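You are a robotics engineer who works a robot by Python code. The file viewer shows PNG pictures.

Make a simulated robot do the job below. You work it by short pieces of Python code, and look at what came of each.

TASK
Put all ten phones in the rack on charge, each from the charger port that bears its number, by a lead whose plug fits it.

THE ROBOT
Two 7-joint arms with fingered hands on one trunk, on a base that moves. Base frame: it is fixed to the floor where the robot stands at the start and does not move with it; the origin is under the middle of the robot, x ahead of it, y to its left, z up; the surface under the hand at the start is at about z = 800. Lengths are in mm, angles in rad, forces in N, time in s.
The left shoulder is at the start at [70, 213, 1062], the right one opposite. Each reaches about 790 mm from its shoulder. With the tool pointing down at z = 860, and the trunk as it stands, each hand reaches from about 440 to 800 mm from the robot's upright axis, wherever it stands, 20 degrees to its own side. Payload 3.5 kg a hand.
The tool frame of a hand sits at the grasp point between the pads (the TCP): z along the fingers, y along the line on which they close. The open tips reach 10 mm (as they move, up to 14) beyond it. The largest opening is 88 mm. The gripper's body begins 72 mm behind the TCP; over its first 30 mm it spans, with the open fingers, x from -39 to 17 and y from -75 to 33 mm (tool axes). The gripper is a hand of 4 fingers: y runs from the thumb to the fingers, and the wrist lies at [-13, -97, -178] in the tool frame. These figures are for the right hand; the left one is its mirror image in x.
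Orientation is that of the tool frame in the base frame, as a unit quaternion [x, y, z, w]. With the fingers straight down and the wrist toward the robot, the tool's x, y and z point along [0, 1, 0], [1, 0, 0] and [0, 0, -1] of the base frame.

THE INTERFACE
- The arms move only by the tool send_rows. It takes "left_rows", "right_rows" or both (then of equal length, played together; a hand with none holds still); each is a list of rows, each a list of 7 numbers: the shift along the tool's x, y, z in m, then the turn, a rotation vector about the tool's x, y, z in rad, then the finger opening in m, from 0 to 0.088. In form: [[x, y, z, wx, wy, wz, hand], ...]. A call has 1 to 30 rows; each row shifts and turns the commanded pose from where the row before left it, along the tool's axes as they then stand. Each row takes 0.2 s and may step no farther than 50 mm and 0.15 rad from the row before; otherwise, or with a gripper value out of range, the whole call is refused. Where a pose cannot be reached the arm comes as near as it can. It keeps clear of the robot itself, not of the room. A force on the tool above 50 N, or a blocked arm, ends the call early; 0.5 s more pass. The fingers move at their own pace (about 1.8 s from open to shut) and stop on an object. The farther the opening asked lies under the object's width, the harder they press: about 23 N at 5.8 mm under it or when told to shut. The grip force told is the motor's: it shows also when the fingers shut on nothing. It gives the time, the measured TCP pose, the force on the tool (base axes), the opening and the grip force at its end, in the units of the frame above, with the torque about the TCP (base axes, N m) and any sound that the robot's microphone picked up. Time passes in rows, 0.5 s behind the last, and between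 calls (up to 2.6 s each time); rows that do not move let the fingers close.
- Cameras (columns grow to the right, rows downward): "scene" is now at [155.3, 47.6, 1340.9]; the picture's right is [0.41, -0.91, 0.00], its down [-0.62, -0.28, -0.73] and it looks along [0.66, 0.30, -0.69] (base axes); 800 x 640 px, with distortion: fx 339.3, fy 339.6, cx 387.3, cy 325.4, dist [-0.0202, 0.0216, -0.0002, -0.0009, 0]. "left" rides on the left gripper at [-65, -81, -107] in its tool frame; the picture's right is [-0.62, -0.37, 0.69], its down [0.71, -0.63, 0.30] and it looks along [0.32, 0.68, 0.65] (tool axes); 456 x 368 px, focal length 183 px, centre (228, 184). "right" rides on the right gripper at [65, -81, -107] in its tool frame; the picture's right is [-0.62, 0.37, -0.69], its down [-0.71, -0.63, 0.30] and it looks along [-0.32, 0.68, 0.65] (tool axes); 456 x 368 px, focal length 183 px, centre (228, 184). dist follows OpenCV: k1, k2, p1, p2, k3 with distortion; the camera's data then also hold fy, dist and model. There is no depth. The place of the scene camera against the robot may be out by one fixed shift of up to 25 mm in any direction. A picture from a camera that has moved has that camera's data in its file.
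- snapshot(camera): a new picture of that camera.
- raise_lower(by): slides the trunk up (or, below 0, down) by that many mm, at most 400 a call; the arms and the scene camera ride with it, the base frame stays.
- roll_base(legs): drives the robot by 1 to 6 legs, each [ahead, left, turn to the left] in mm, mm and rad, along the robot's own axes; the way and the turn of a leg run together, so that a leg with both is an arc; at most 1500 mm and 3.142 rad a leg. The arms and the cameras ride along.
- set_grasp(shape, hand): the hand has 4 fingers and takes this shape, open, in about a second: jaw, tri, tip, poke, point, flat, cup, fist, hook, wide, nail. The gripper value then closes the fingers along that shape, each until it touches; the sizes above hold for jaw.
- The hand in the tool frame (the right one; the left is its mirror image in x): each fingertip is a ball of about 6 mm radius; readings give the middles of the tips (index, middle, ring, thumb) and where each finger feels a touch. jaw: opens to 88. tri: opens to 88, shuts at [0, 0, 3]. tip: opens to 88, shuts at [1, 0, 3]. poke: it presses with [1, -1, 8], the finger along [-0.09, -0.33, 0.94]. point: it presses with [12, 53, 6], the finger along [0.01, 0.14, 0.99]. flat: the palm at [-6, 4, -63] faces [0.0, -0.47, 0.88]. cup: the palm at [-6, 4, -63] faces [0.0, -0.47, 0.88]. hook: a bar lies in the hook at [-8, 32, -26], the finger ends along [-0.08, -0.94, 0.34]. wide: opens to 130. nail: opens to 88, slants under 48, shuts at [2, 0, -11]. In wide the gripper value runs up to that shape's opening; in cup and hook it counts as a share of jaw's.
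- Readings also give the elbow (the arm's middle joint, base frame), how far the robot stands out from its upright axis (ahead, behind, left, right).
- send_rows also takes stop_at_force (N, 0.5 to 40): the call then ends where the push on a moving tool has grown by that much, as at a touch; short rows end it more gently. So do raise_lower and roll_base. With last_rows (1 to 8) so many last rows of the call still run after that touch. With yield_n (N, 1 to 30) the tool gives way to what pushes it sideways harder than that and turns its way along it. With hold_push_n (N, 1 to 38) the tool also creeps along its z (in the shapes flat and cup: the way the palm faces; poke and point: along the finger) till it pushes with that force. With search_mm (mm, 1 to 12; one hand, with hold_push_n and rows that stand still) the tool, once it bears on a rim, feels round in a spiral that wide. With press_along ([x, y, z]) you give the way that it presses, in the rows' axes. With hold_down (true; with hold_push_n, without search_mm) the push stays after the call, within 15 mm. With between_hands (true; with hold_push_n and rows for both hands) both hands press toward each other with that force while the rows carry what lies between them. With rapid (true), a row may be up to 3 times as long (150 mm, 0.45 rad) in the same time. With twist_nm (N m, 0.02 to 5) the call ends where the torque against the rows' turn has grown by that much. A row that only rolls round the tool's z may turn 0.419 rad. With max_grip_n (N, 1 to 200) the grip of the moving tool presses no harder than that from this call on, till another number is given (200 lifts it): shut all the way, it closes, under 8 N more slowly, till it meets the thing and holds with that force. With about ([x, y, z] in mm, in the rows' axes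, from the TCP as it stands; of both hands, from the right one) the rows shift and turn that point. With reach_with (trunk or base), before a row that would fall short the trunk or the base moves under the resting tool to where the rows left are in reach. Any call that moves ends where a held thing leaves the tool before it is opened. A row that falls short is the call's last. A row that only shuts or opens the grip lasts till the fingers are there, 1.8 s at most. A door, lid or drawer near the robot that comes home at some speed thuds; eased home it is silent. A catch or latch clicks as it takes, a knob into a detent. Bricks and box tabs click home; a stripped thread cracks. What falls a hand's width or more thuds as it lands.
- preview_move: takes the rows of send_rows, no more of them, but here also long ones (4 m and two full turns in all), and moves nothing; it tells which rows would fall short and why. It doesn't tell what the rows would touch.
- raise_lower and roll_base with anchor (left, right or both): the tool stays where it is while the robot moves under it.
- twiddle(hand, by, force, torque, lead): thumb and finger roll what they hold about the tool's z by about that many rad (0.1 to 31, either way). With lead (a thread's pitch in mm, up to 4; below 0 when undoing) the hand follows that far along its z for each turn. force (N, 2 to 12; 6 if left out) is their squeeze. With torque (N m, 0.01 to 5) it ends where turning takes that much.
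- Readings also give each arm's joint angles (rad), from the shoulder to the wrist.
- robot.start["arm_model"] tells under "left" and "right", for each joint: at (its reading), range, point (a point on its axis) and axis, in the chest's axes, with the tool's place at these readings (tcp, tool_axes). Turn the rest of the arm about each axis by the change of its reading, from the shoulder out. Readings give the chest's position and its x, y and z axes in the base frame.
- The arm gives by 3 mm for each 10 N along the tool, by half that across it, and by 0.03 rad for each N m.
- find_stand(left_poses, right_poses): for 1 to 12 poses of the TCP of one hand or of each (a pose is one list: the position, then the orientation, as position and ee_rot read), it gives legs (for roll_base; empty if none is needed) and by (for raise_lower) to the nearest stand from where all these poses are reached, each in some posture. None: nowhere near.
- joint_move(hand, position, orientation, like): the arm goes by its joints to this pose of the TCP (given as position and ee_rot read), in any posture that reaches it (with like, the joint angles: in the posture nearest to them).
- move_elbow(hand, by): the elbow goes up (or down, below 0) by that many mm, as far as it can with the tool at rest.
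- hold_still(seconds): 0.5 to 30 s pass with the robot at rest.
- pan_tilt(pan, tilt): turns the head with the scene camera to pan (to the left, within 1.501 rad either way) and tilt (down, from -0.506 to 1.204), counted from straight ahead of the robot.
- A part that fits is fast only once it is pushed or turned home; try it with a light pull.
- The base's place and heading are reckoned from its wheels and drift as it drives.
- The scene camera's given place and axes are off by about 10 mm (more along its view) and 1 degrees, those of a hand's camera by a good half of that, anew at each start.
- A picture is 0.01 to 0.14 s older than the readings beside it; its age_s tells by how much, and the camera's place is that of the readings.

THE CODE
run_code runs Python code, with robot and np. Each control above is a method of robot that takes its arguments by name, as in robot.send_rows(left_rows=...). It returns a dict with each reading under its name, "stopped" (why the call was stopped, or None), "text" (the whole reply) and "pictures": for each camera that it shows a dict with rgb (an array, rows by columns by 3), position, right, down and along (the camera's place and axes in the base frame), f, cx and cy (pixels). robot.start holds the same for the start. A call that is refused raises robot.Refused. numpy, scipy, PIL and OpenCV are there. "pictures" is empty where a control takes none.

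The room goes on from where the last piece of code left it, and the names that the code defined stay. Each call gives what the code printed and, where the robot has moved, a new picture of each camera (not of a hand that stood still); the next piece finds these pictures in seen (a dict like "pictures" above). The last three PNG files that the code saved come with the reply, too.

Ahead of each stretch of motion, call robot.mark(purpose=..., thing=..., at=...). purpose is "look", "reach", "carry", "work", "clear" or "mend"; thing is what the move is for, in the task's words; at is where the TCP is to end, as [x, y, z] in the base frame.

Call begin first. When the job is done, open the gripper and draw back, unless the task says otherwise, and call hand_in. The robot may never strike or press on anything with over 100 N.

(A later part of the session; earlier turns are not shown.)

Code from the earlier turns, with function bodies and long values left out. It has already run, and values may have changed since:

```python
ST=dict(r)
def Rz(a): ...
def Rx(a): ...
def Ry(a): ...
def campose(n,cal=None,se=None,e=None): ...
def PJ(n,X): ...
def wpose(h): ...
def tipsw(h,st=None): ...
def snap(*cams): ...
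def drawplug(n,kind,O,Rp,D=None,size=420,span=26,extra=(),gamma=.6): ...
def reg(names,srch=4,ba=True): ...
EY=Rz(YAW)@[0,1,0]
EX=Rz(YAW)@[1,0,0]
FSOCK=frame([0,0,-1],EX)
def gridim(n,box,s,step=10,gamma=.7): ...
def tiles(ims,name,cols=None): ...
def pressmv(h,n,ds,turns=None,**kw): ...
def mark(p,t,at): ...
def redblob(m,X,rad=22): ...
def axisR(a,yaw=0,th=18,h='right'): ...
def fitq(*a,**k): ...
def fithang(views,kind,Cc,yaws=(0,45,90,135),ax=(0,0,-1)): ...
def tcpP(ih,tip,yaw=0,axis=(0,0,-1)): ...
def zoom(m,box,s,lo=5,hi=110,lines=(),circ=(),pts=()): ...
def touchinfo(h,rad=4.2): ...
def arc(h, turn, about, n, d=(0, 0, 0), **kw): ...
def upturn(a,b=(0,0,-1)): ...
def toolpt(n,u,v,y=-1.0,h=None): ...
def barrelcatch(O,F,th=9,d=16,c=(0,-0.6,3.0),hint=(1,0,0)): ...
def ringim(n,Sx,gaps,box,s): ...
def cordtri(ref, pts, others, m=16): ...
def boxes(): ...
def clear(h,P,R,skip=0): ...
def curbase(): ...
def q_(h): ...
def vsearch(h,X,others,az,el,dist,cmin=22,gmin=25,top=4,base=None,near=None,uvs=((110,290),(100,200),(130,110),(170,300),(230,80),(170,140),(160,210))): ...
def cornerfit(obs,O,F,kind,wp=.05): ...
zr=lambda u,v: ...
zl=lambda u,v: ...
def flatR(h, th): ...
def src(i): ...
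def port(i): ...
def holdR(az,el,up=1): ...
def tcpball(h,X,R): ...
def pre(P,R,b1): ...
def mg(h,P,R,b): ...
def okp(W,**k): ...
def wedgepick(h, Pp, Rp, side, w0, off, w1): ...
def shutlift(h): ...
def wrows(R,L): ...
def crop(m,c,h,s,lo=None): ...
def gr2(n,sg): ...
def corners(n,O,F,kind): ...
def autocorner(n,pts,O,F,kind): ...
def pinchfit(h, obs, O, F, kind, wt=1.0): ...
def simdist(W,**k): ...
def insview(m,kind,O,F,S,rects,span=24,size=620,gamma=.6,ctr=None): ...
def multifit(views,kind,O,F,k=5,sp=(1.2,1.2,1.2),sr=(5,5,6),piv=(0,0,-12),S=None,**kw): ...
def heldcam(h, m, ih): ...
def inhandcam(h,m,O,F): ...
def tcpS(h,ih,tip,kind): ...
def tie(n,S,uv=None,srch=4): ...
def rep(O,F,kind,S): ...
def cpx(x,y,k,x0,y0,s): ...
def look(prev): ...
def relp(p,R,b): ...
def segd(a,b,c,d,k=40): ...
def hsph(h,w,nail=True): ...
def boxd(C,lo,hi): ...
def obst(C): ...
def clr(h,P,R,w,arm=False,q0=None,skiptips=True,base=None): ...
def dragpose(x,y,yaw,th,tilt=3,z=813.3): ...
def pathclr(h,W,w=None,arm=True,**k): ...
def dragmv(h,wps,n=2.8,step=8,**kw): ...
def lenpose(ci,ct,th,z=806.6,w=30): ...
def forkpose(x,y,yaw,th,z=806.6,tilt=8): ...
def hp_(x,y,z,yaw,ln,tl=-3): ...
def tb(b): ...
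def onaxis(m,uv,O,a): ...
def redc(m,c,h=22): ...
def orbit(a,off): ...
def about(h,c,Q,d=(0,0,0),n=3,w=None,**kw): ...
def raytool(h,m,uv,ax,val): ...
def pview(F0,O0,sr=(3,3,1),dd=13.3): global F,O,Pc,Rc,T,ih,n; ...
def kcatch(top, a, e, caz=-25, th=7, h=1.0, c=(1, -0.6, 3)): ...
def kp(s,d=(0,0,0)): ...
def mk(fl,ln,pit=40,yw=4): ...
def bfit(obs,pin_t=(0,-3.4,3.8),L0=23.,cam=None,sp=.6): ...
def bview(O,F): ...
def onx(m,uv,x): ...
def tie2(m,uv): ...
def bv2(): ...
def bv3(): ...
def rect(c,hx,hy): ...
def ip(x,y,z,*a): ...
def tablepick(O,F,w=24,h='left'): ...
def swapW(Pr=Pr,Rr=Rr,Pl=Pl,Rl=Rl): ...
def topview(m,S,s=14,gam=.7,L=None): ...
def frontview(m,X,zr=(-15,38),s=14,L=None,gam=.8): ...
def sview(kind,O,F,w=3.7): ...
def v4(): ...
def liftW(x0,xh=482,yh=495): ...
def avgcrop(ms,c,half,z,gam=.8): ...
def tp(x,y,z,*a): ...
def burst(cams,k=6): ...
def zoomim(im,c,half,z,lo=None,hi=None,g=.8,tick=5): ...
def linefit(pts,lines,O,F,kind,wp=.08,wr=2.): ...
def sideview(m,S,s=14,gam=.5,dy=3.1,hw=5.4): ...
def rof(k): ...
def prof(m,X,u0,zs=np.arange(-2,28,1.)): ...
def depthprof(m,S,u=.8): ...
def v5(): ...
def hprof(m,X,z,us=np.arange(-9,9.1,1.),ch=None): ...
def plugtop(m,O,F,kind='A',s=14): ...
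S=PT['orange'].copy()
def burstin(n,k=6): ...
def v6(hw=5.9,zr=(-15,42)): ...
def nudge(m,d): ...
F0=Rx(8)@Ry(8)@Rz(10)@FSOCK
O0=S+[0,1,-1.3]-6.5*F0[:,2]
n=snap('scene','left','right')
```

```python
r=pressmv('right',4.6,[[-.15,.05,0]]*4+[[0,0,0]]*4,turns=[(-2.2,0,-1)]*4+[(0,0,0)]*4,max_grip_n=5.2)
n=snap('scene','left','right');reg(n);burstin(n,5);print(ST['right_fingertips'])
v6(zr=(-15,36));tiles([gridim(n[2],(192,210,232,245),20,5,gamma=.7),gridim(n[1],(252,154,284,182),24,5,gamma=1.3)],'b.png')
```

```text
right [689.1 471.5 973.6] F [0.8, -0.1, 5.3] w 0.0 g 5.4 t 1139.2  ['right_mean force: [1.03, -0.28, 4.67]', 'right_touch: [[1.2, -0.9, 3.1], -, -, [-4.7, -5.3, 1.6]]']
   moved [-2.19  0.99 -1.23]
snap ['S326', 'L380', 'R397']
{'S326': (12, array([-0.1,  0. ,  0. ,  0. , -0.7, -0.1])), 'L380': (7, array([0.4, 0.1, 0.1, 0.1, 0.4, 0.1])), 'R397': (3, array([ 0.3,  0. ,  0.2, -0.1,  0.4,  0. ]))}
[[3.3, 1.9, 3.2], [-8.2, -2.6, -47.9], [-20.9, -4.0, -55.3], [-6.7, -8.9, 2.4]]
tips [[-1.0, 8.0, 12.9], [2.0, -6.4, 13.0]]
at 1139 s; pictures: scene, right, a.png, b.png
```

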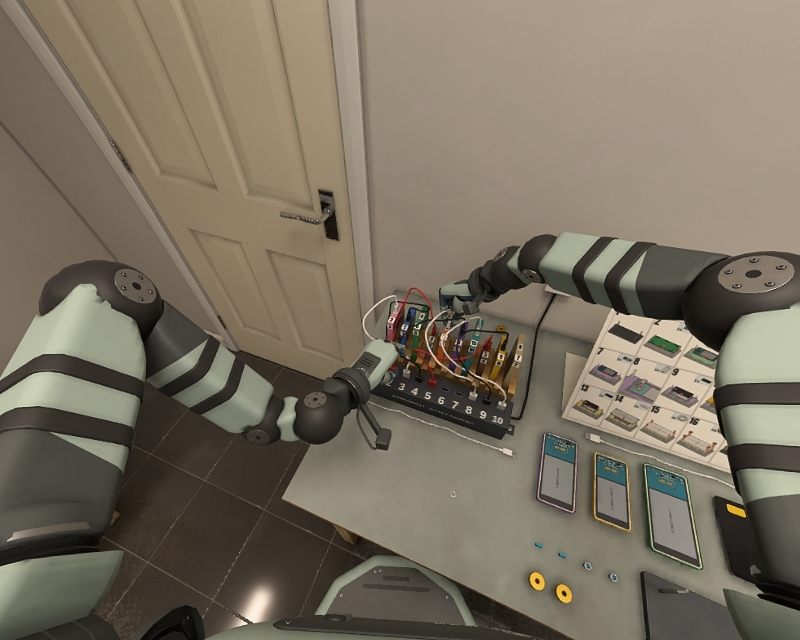

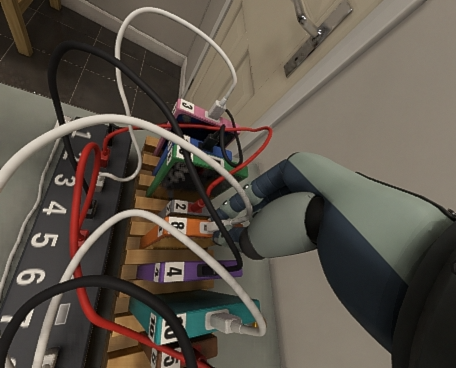

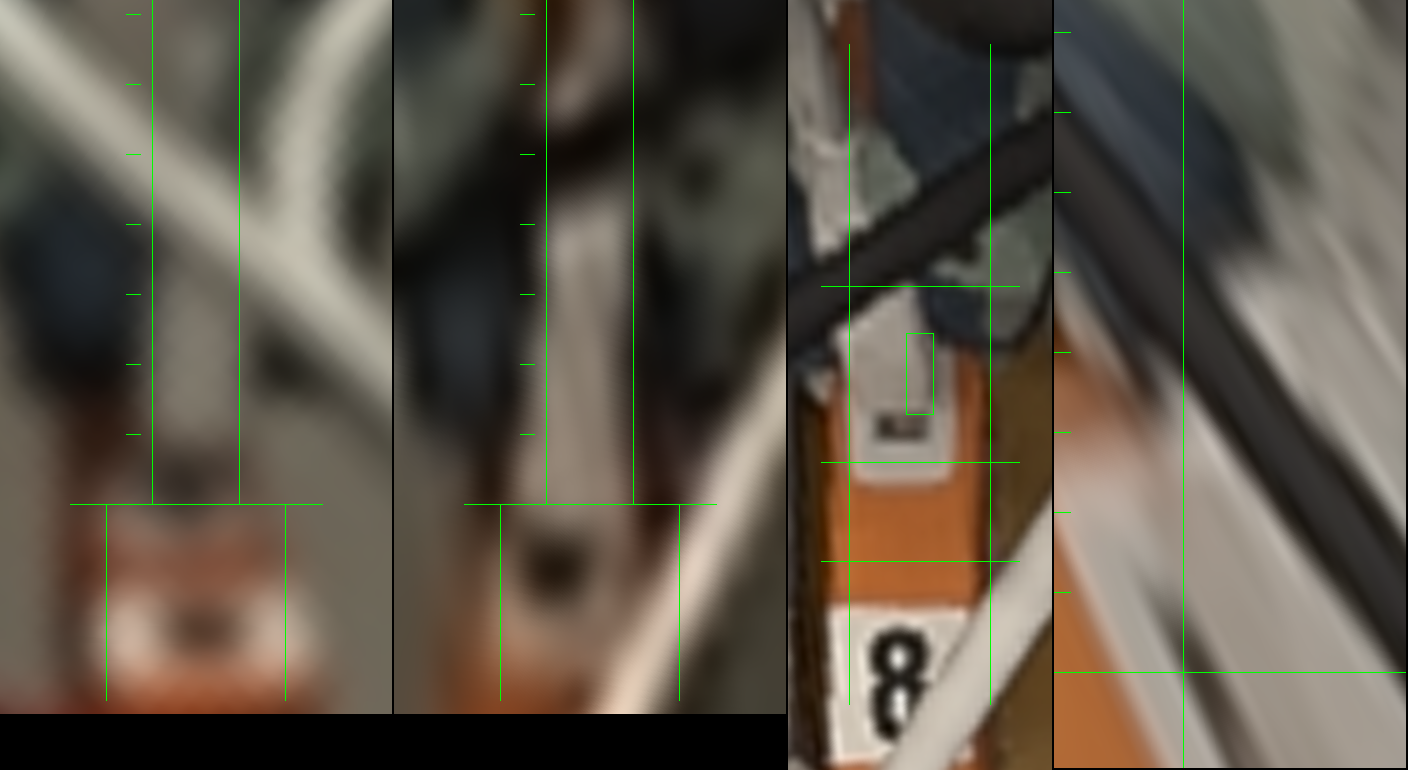

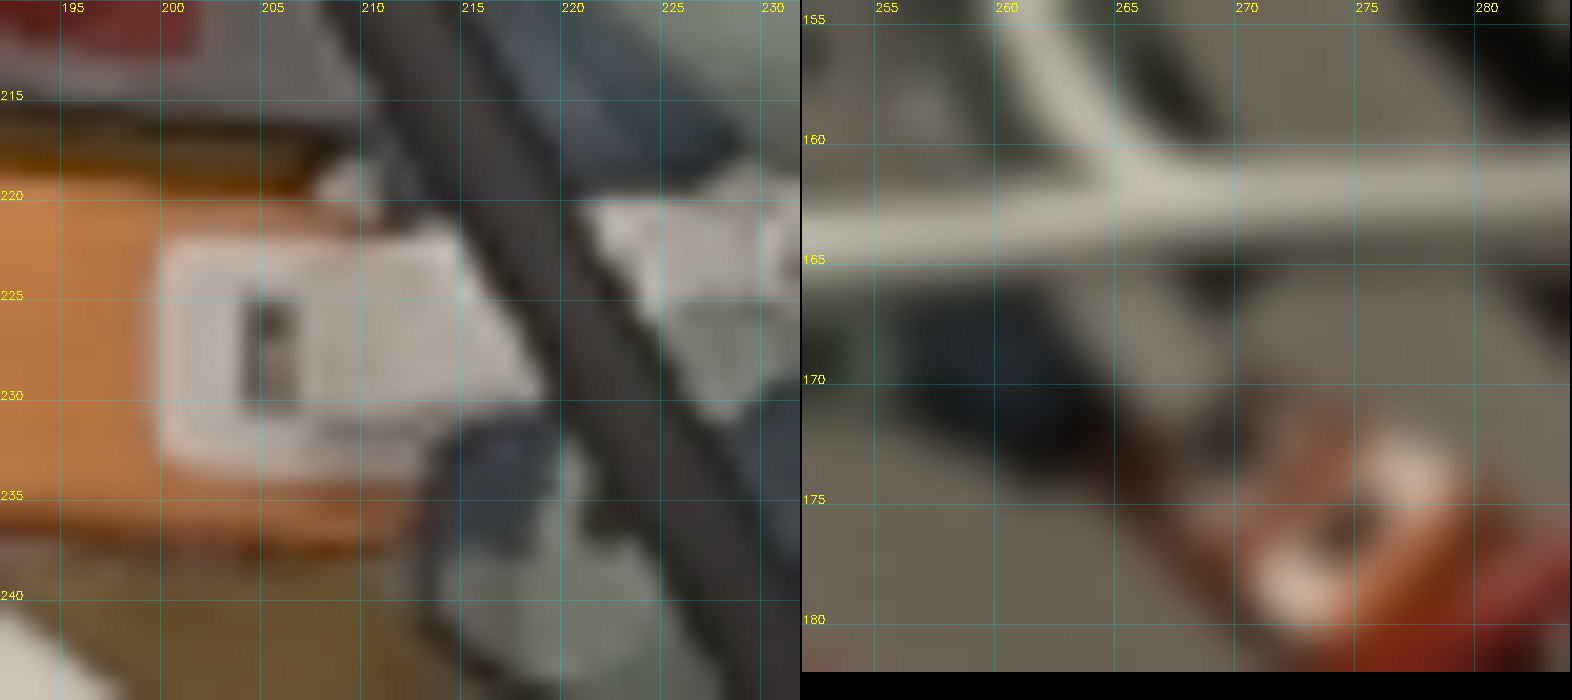

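```python
F0=FSOCK;O0=S+[0,1.2,-1.8]-6.5*F0[:,2]
for m in n: print(corners(m,O0,F0,'C'))
print([PJ(n[2],S+[0,1.5,0]+a*EX+c*EY).round(1).tolist() for a,c in[(-9,4.5),(-9,-4.5),(-5.3,2.3),(-5.3,-2.3),(-4.15,0)]],campose(n[2])[1]-S)
pts=[(n[2],(-1,-1,0),(207.6,223.2)),(n[2],(-1,1,0),(207.6,231.0)),(n[2],(-1,-1,1),(221.3,220.3)),(n[1],('p',-5.2,0,0),(268.2,170.9))]
lines=[(n[2],(-1,1,0),(-1,1,1),(218,230.2)),(n[2],(-1,-1,0),(-1,-1,1),(214,221.8)),(n[2],(-1,-1,1),(1,-1,1),(225,220.2)),(n[1],('p',-5.2,0,0),('p',-5.2,0,-19),(264.4,166.5))]
O2,F2=linefit(pts,lines,O0,F0,'C',wp=.1,wr=1.5);rep(O2,F2,'C',S);c_=tipsw('right')[[0,3]].mean(0);print('pinch rel plug',(F2.T@(c_-O2)).round(1))
tiles([drawplug(m,'C',O2,F2,size=400,span=20,gamma=1.) for m in n],'a.png')
```

```text
{(1, 1, 1): [451.6, 318.3], (1, 1, 0): [450.4, 324.3], (1, -1, 1): [448.7, 317.5], (1, -1, 0): [447.6, 323.5], (-1, 1, 1): [450.2, 322.4], (-1, 1, 0): [448.9, 328.3], (-1, -1, 1): [447.3, 321.6], (-1, -1, 0): [446.1, 327.5]}
{(1, 1, 1): [260.5, 161.0], (1, 1, 0): [268.7, 169.3], (1, -1, 1): [257.8, 163.8], (1, -1, 0): [266.0, 172.0], (-1, 1, 1): [262.0, 161.6], (-1, 1, 0): [270.6, 170.2], (-1, -1, 1): [259.2, 164.5], (-1, -1, 0): [267.8, 173.0]}
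{(1, 1, 1): [232.7, 227.7], (1, 1, 0): [219.6, 232.0], (1, -1, 1): [232.3, 219.5], (1, -1, 0): [219.5, 224.5], (-1, 1, 1): [219.0, 226.6], (-1, 1, 0): [206.8, 231.2], (-1, -1, 1): [218.9, 218.1], (-1, -1, 0): [206.9, 223.4]}
[[201.0, 222.2], [200.8, 233.3], [205.0, 225.2], [204.9, 230.8], [206.2, 228.1]] [-71.74 -29.45 139.31]
res [-0.2  0.3  0.3 -0.4  0.1  0.3  0.2 -0.2  1.1 -0.4 -0.3 -0.3]
tip [-1.17  2.29 -0.25] tilt [-4.4  4.8] yaw 7.9
pinch rel plug [ 0.5  0.5 -6.9]
at 1139 s; pictures: a.png
```

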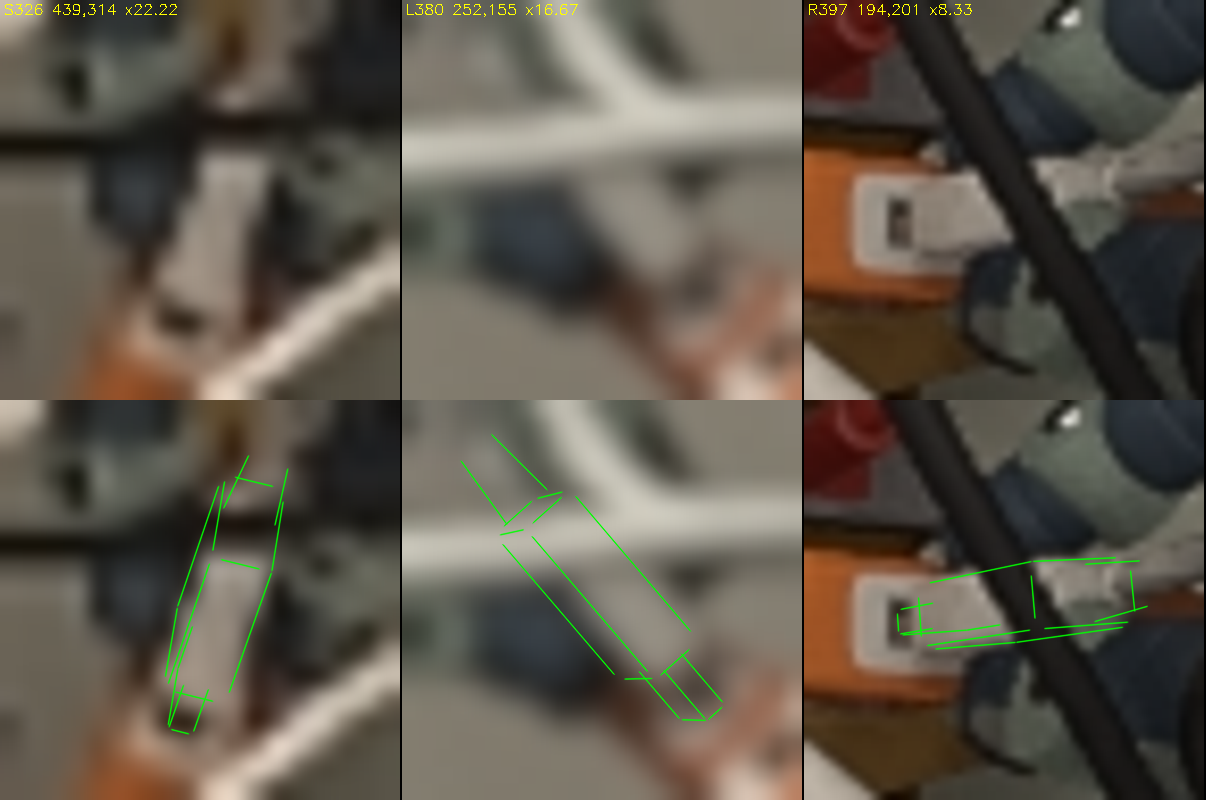

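```python
r=pressmv('right',2.3,[[0,.1,.7],[0,.1,.6],[0,0,0]]+[[0,0,0]]*4,turns=[(0,0,0),(-.7,0,3),(-.7,0,3)]+[(0,0,0)]*4,max_grip_n=2.8)
n=snap('scene','left','right');reg(n);burstin(n,5);print(ST['right_fingertips'])
v6(zr=(-15,36));tiles([gridim(n[2],(192,210,232,245),20,5,gamma=.7),gridim(n[1],(252,154,284,182),24,5,gamma=1.3)],'b.png')
```

```text
right [689.4 474.  976. ] F [-0.6, 0.1, 1.7] w 0.0 g 2.4 t 1140.8  ['right_mean force: [0.53, -0.4, 2.21]', 'right_touch: [[0.3, -1.7, 2.8], -, -, [-5.0, -6.3, 2.5]]']
   moved [0.37 2.48 2.06]
snap ['S327', 'L381', 'R398']
{'S327': (12, array([-0.1,  0. ,  0. ,  0.1, -0.6, -0.1])), 'L381': (7, array([0.4, 0.2, 0.2, 0.1, 0.3, 0.1])), 'R398': (3, array([-0.3,  0.7, -0.3, -0.4, -0.6, -0.8]))}
[[3.3, 1.9, 3.2], [-7.3, -2.1, -45.1], [-21.2, -4.8, -51.6], [-7.0, -8.7, 3.3]]
tips [[-0.6, 9.4, 14.4], [4.0, -4.7, 13.8]]
at 1141 s; pictures: scene, right, a.png, b.png
```

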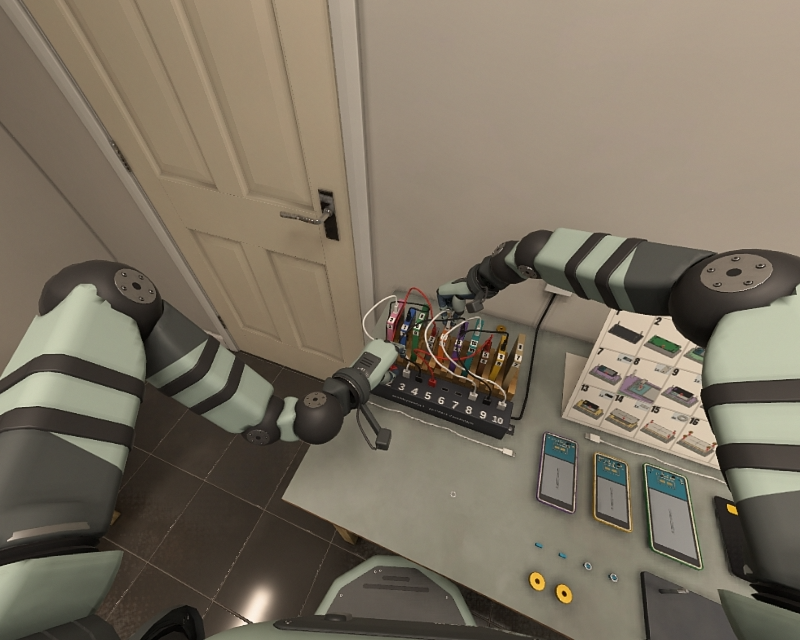

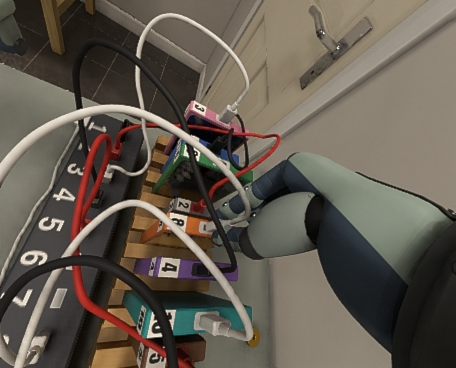

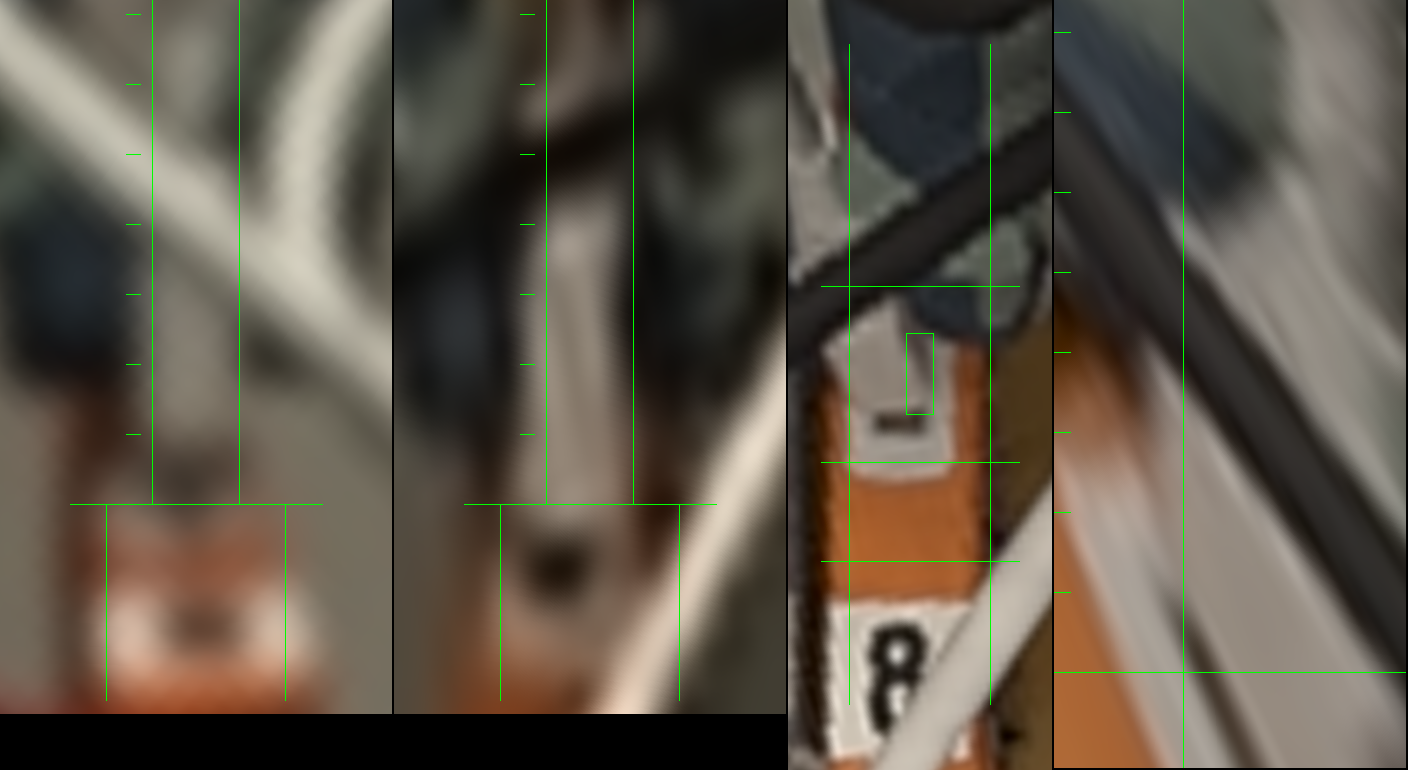

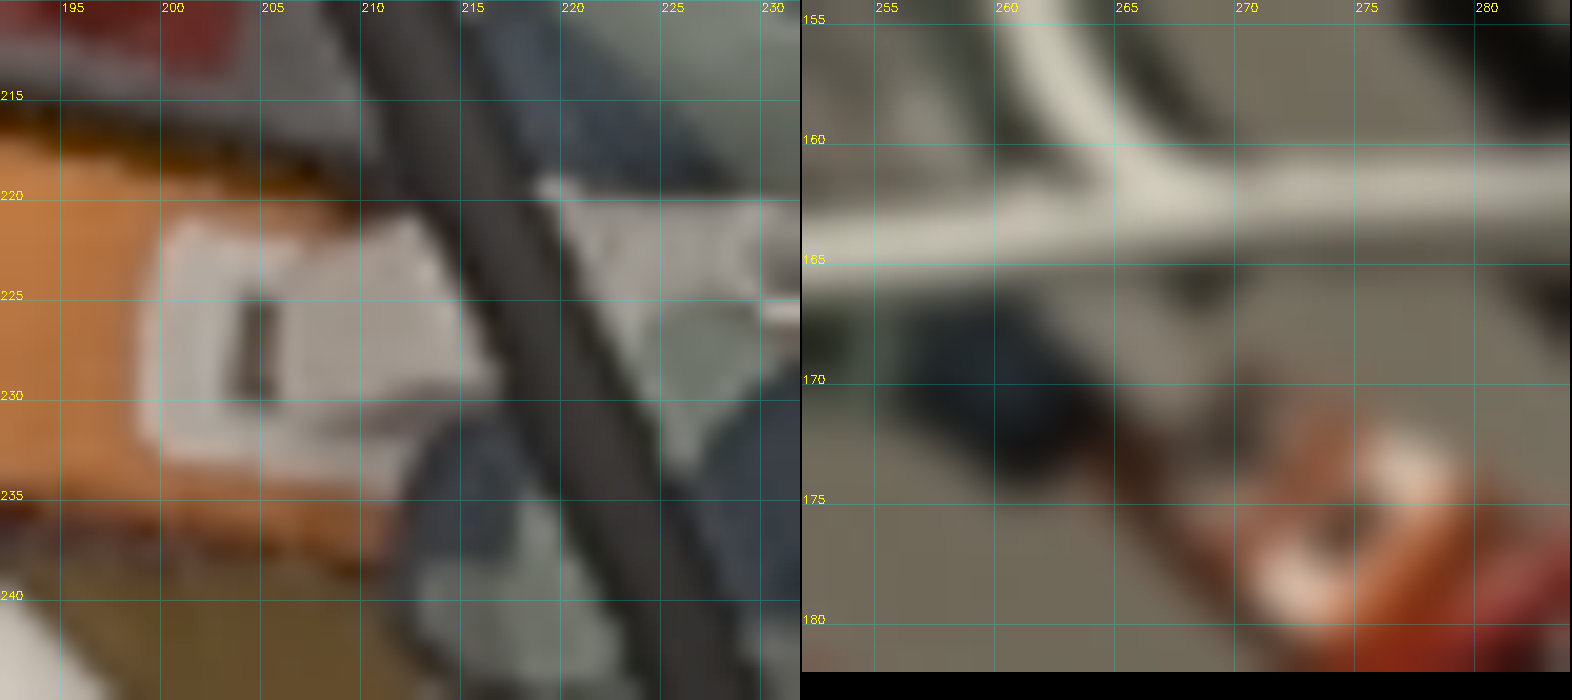

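```python
r=pressmv('right',8,[[0,-.4,-.5]]*3+[[0,0,0]]*6,turns=[(0,0,-3)]*3+[(0,0,0)]*6,max_grip_n=9)
n=snap('scene','left','right');reg(n);burstin(n,5);print(ST['right_fingertips'])
v6(zr=(-15,36));tiles([gridim(n[2],(192,210,232,245),20,5,gamma=.7),gridim(n[1],(252,154,284,182),24,5,gamma=1.3)],'b.png')
```

```text
right [689.9 472.  973.6] F [1.1, -0.3, 7.8] w 0.0 g 8.9 t 1142.8  ['right_mean force: [0.6, 0.13, 8.09]', 'right_touch: [[0.1, -3.3, 2.0], -, -, [-6.0, -6.7, 1.2]]']
   moved [ 0.13 -1.22 -1.88]
snap ['S328', 'L382', 'R399']
{'S328': (12, array([-0.1,  0. ,  0. , -0. , -0.5,  0. ])), 'L382': (7, array([ 0.4,  0.2, -0.1, -0.1,  0.5,  0.1])), 'R399': (3, array([-0.5, -0. , -0.5,  0. , -0.8,  0.1]))}
[[2.0, -1.1, 2.0], [-6.7, -2.9, -48.6], [-21.3, -3.9, -54.7], [-8.5, -9.2, 2.8]]
tips [[0.2, 5.5, 14.0], [4.0, -7.1, 12.4]]
at 1143 s; pictures: scene, right, a.png, b.png
```

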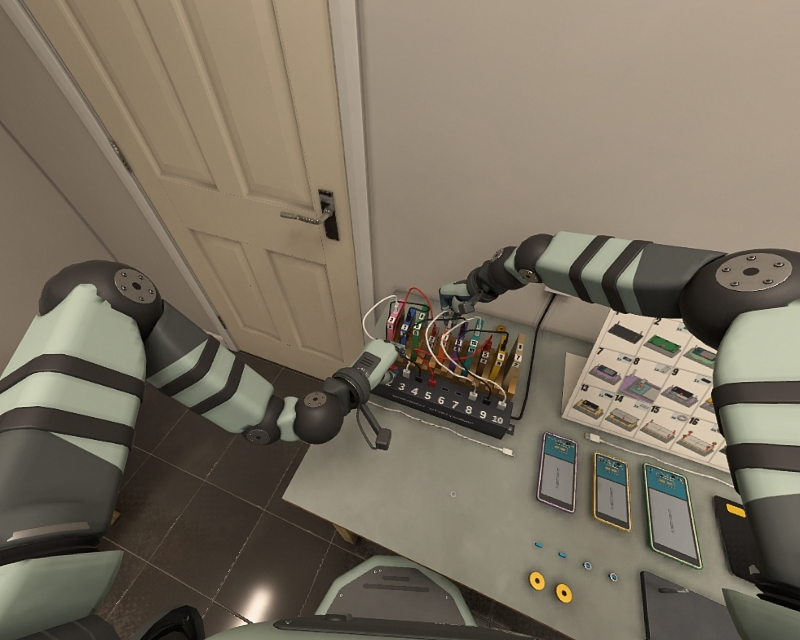

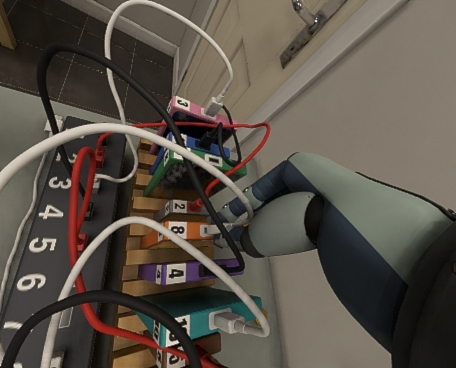

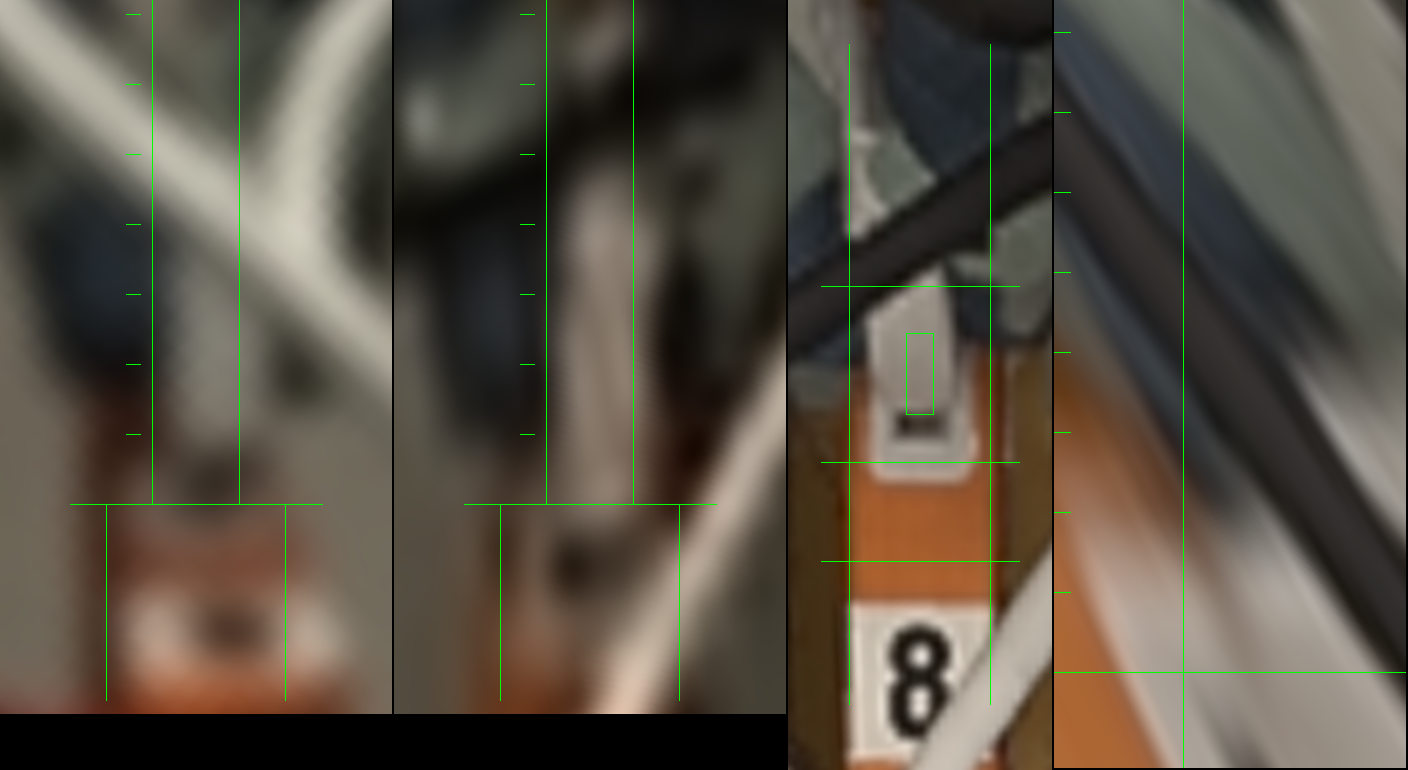

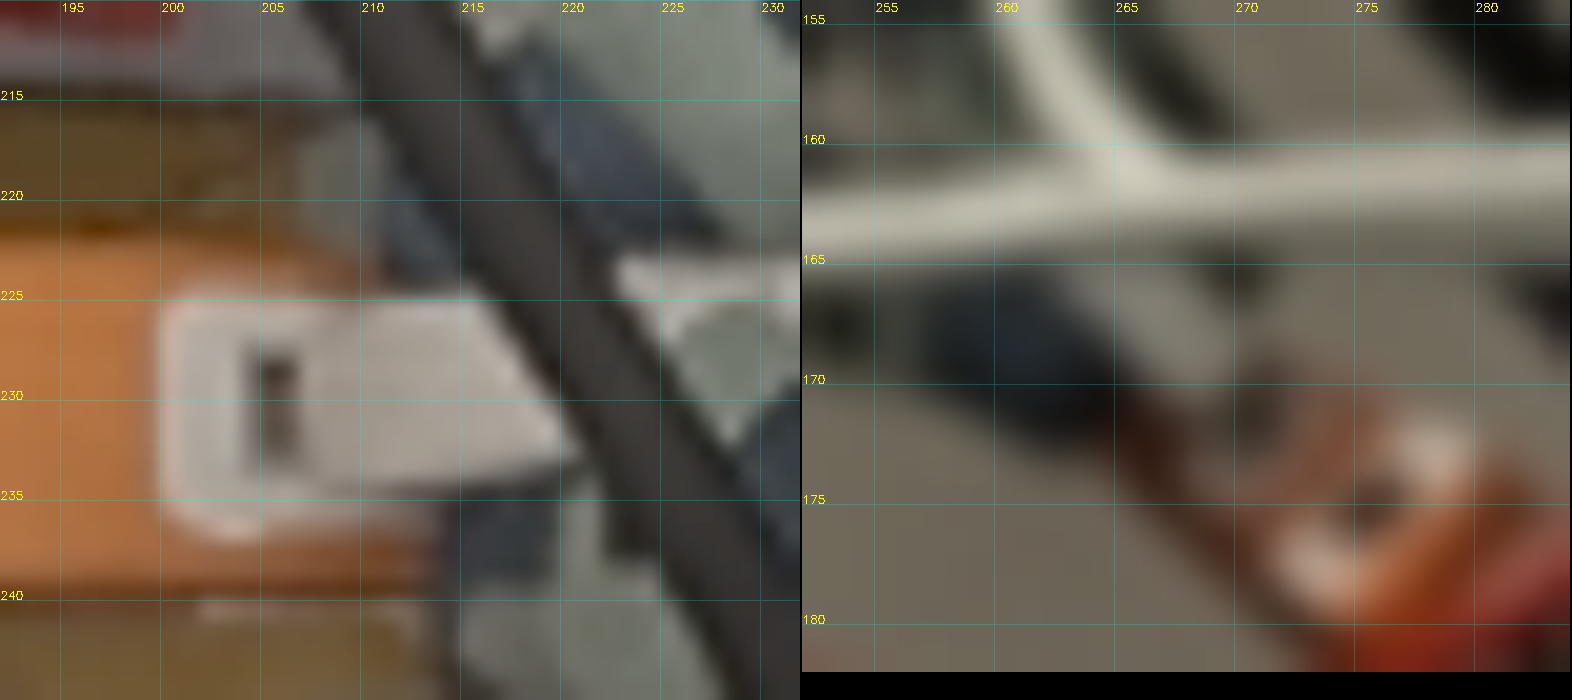

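```python
r=pressmv('right',8,[[.3,-.1,0]]*4+[[0,0,0]]*4,turns=[(0,0,-4)]*4+[(0,0,0)]*4,max_grip_n=9)
n=snap('scene','left','right');reg(n);burstin(n,5);print(ST['right_fingertips'])
v6(zr=(-15,36));tiles([gridim(n[2],(192,210,232,245),20,5,gamma=.7),gridim(n[1],(252,154,284,182),24,5,gamma=1.3)],'b.png')
```

```text
right [691.6 472.2 974.1] F [-0.6, -0.3, 7.5] w 0.0 g 8.9 t 1144.7  ['right_mean force: [-0.27, 0.21, 7.33]', 'right_touch: [[0.3, -3.1, 1.7], -, -, [-6.3, -6.7, 0.1]]']
   moved [1.15 0.05 0.3 ]
snap ['S329', 'L383', 'R400']
{'S329': (12, array([-0.1,  0. ,  0. ,  0. , -0.6,  0. ])), 'L383': (7, array([ 0.3,  0.2, -0.2, -0.1,  0.4,  0.1])), 'R400': (4, array([-0.1,  0.5, -0.4,  0.1, -0.7, -0.8]))}
[[2.0, -1.1, 2.0], [-6.7, -2.9, -48.6], [-21.3, -3.9, -54.7], [-9.7, -6.8, 1.7]]
tips [[1.4, 6.6, 13.5], [4.2, -6.0, 12.5]]
at 1145 s; pictures: scene, right, a.png, b.png
```

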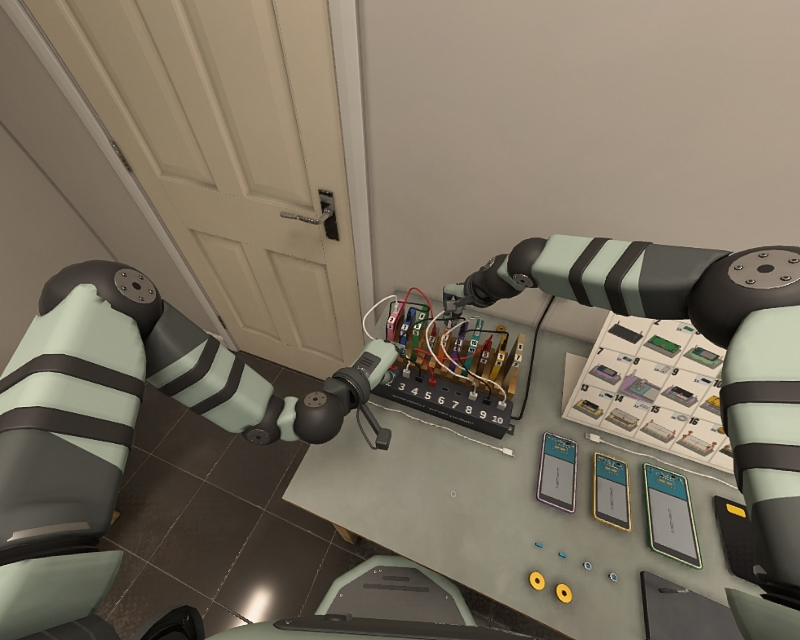

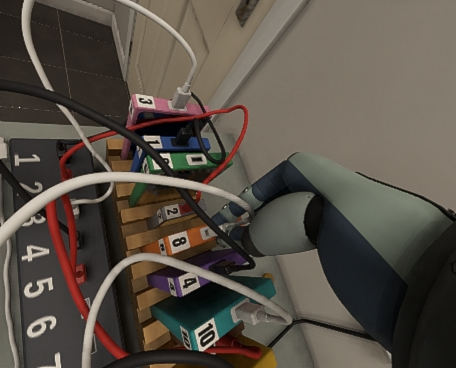

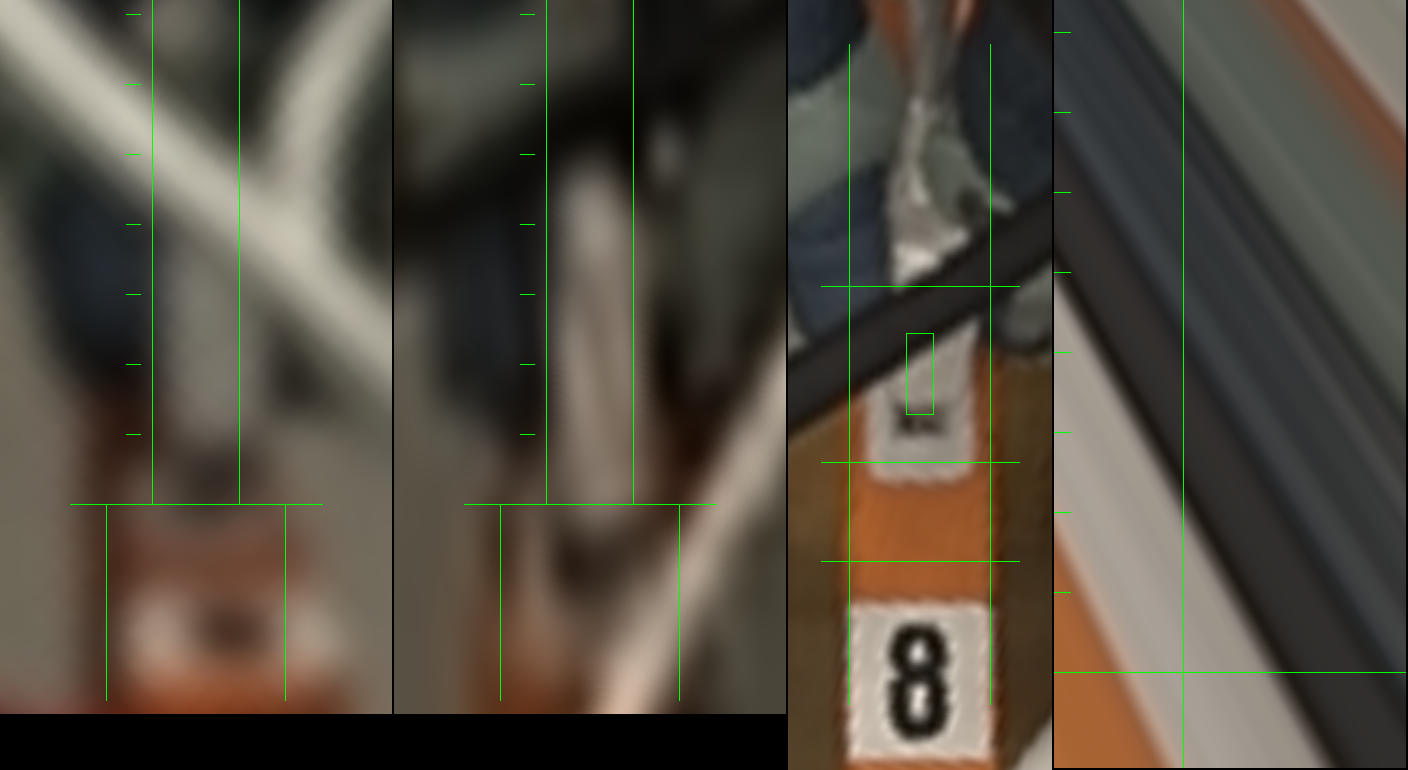

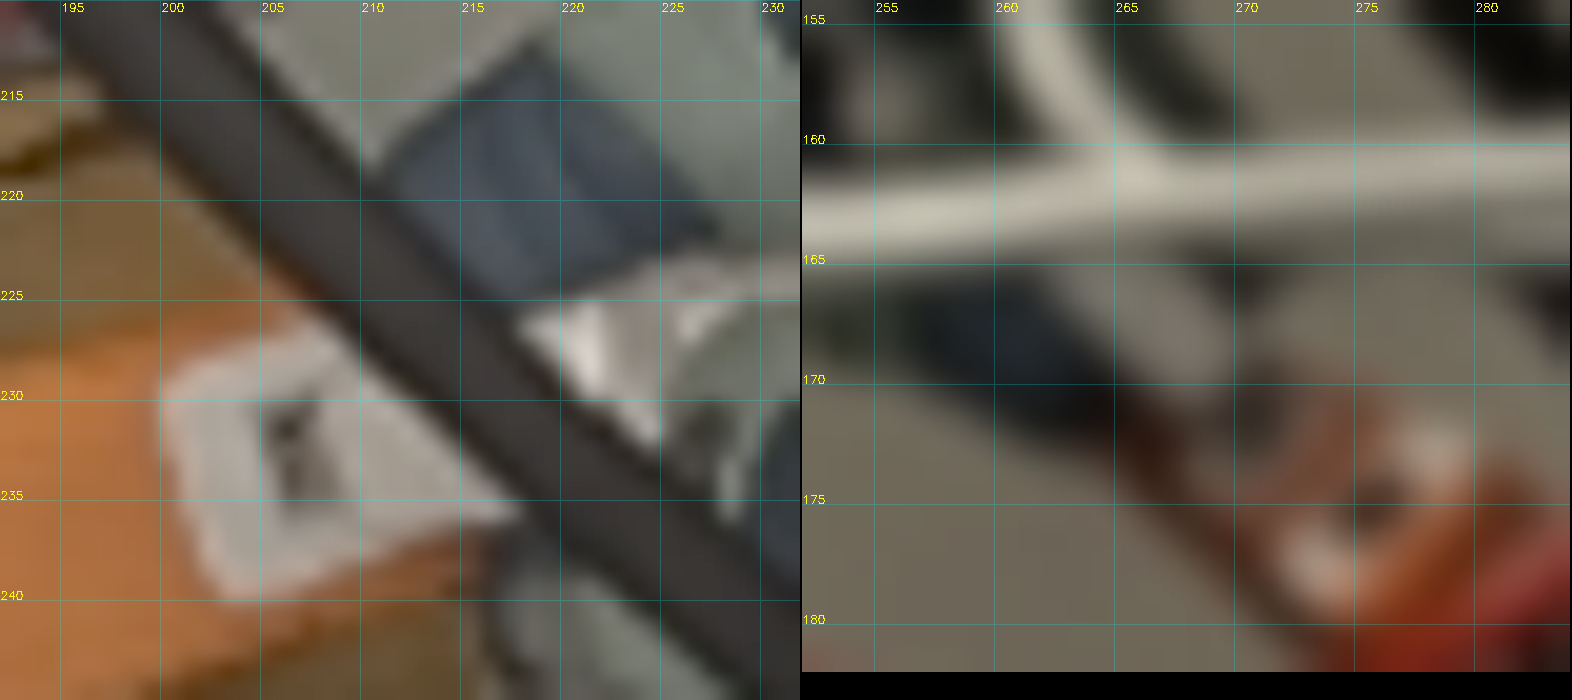

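```python
mark('mend','phone plug for phone 8',wpose('right')[0])
r=pressmv('right',1.5,[[0,.4,1.6],[0,.3,1.2],[-.3,.1,0],[-.3,.1,0],[-.3,.1,0],[-.3,.1,0]]+[[0,0,0]]*3,turns=[(0,0,0),(0,0,4),(0,0,4),(0,0,4),(0,0,4),(0,0,4)]+[(0,0,0)]*3,max_grip_n=1.6)
n=snap('scene','left','right');reg(n);burstin(n,5);print(ST['right_fingertips'])
v6(zr=(-15,36));tiles([gridim(n[2],(192,210,232,245),20,5,gamma=.7),gridim(n[1],(252,154,284,182),24,5,gamma=1.3)],'b.png')
```

```text
right [688.5 471.5 974. ] F [-0.3, -0.1, 3.0] w 0.0 g 1.5 t 1146.7  ['right_mean force: [0.64, -0.03, 2.01]', 'right_touch: [[-0.3, -0.8, 2.9], -, -, [-5.0, -5.0, 3.5]]']
   moved [-2.96 -1.06  0.74]
snap ['S330', 'L384', 'R401']
{'S330': (12, array([-0.1,  0. ,  0. ,  0.1, -0.6, -0.1])), 'L384': (7, array([ 0.5,  0.1,  0.1,  0.2,  0.5, -0. ])), 'R401': (3, array([ 0.1,  0.5,  0. , -0.4,  0.1, -0.4]))}
[[1.4, 1.8, 2.6], [-6.8, -2.7, -43.3], [-21.2, -5.8, -49.5], [-7.6, -8.8, 2.7]]
tips [[0.4, 6.7, 13.7], [2.7, -7.0, 13.4]]
at 1147 s; pictures: scene, right, a.png, b.png
```

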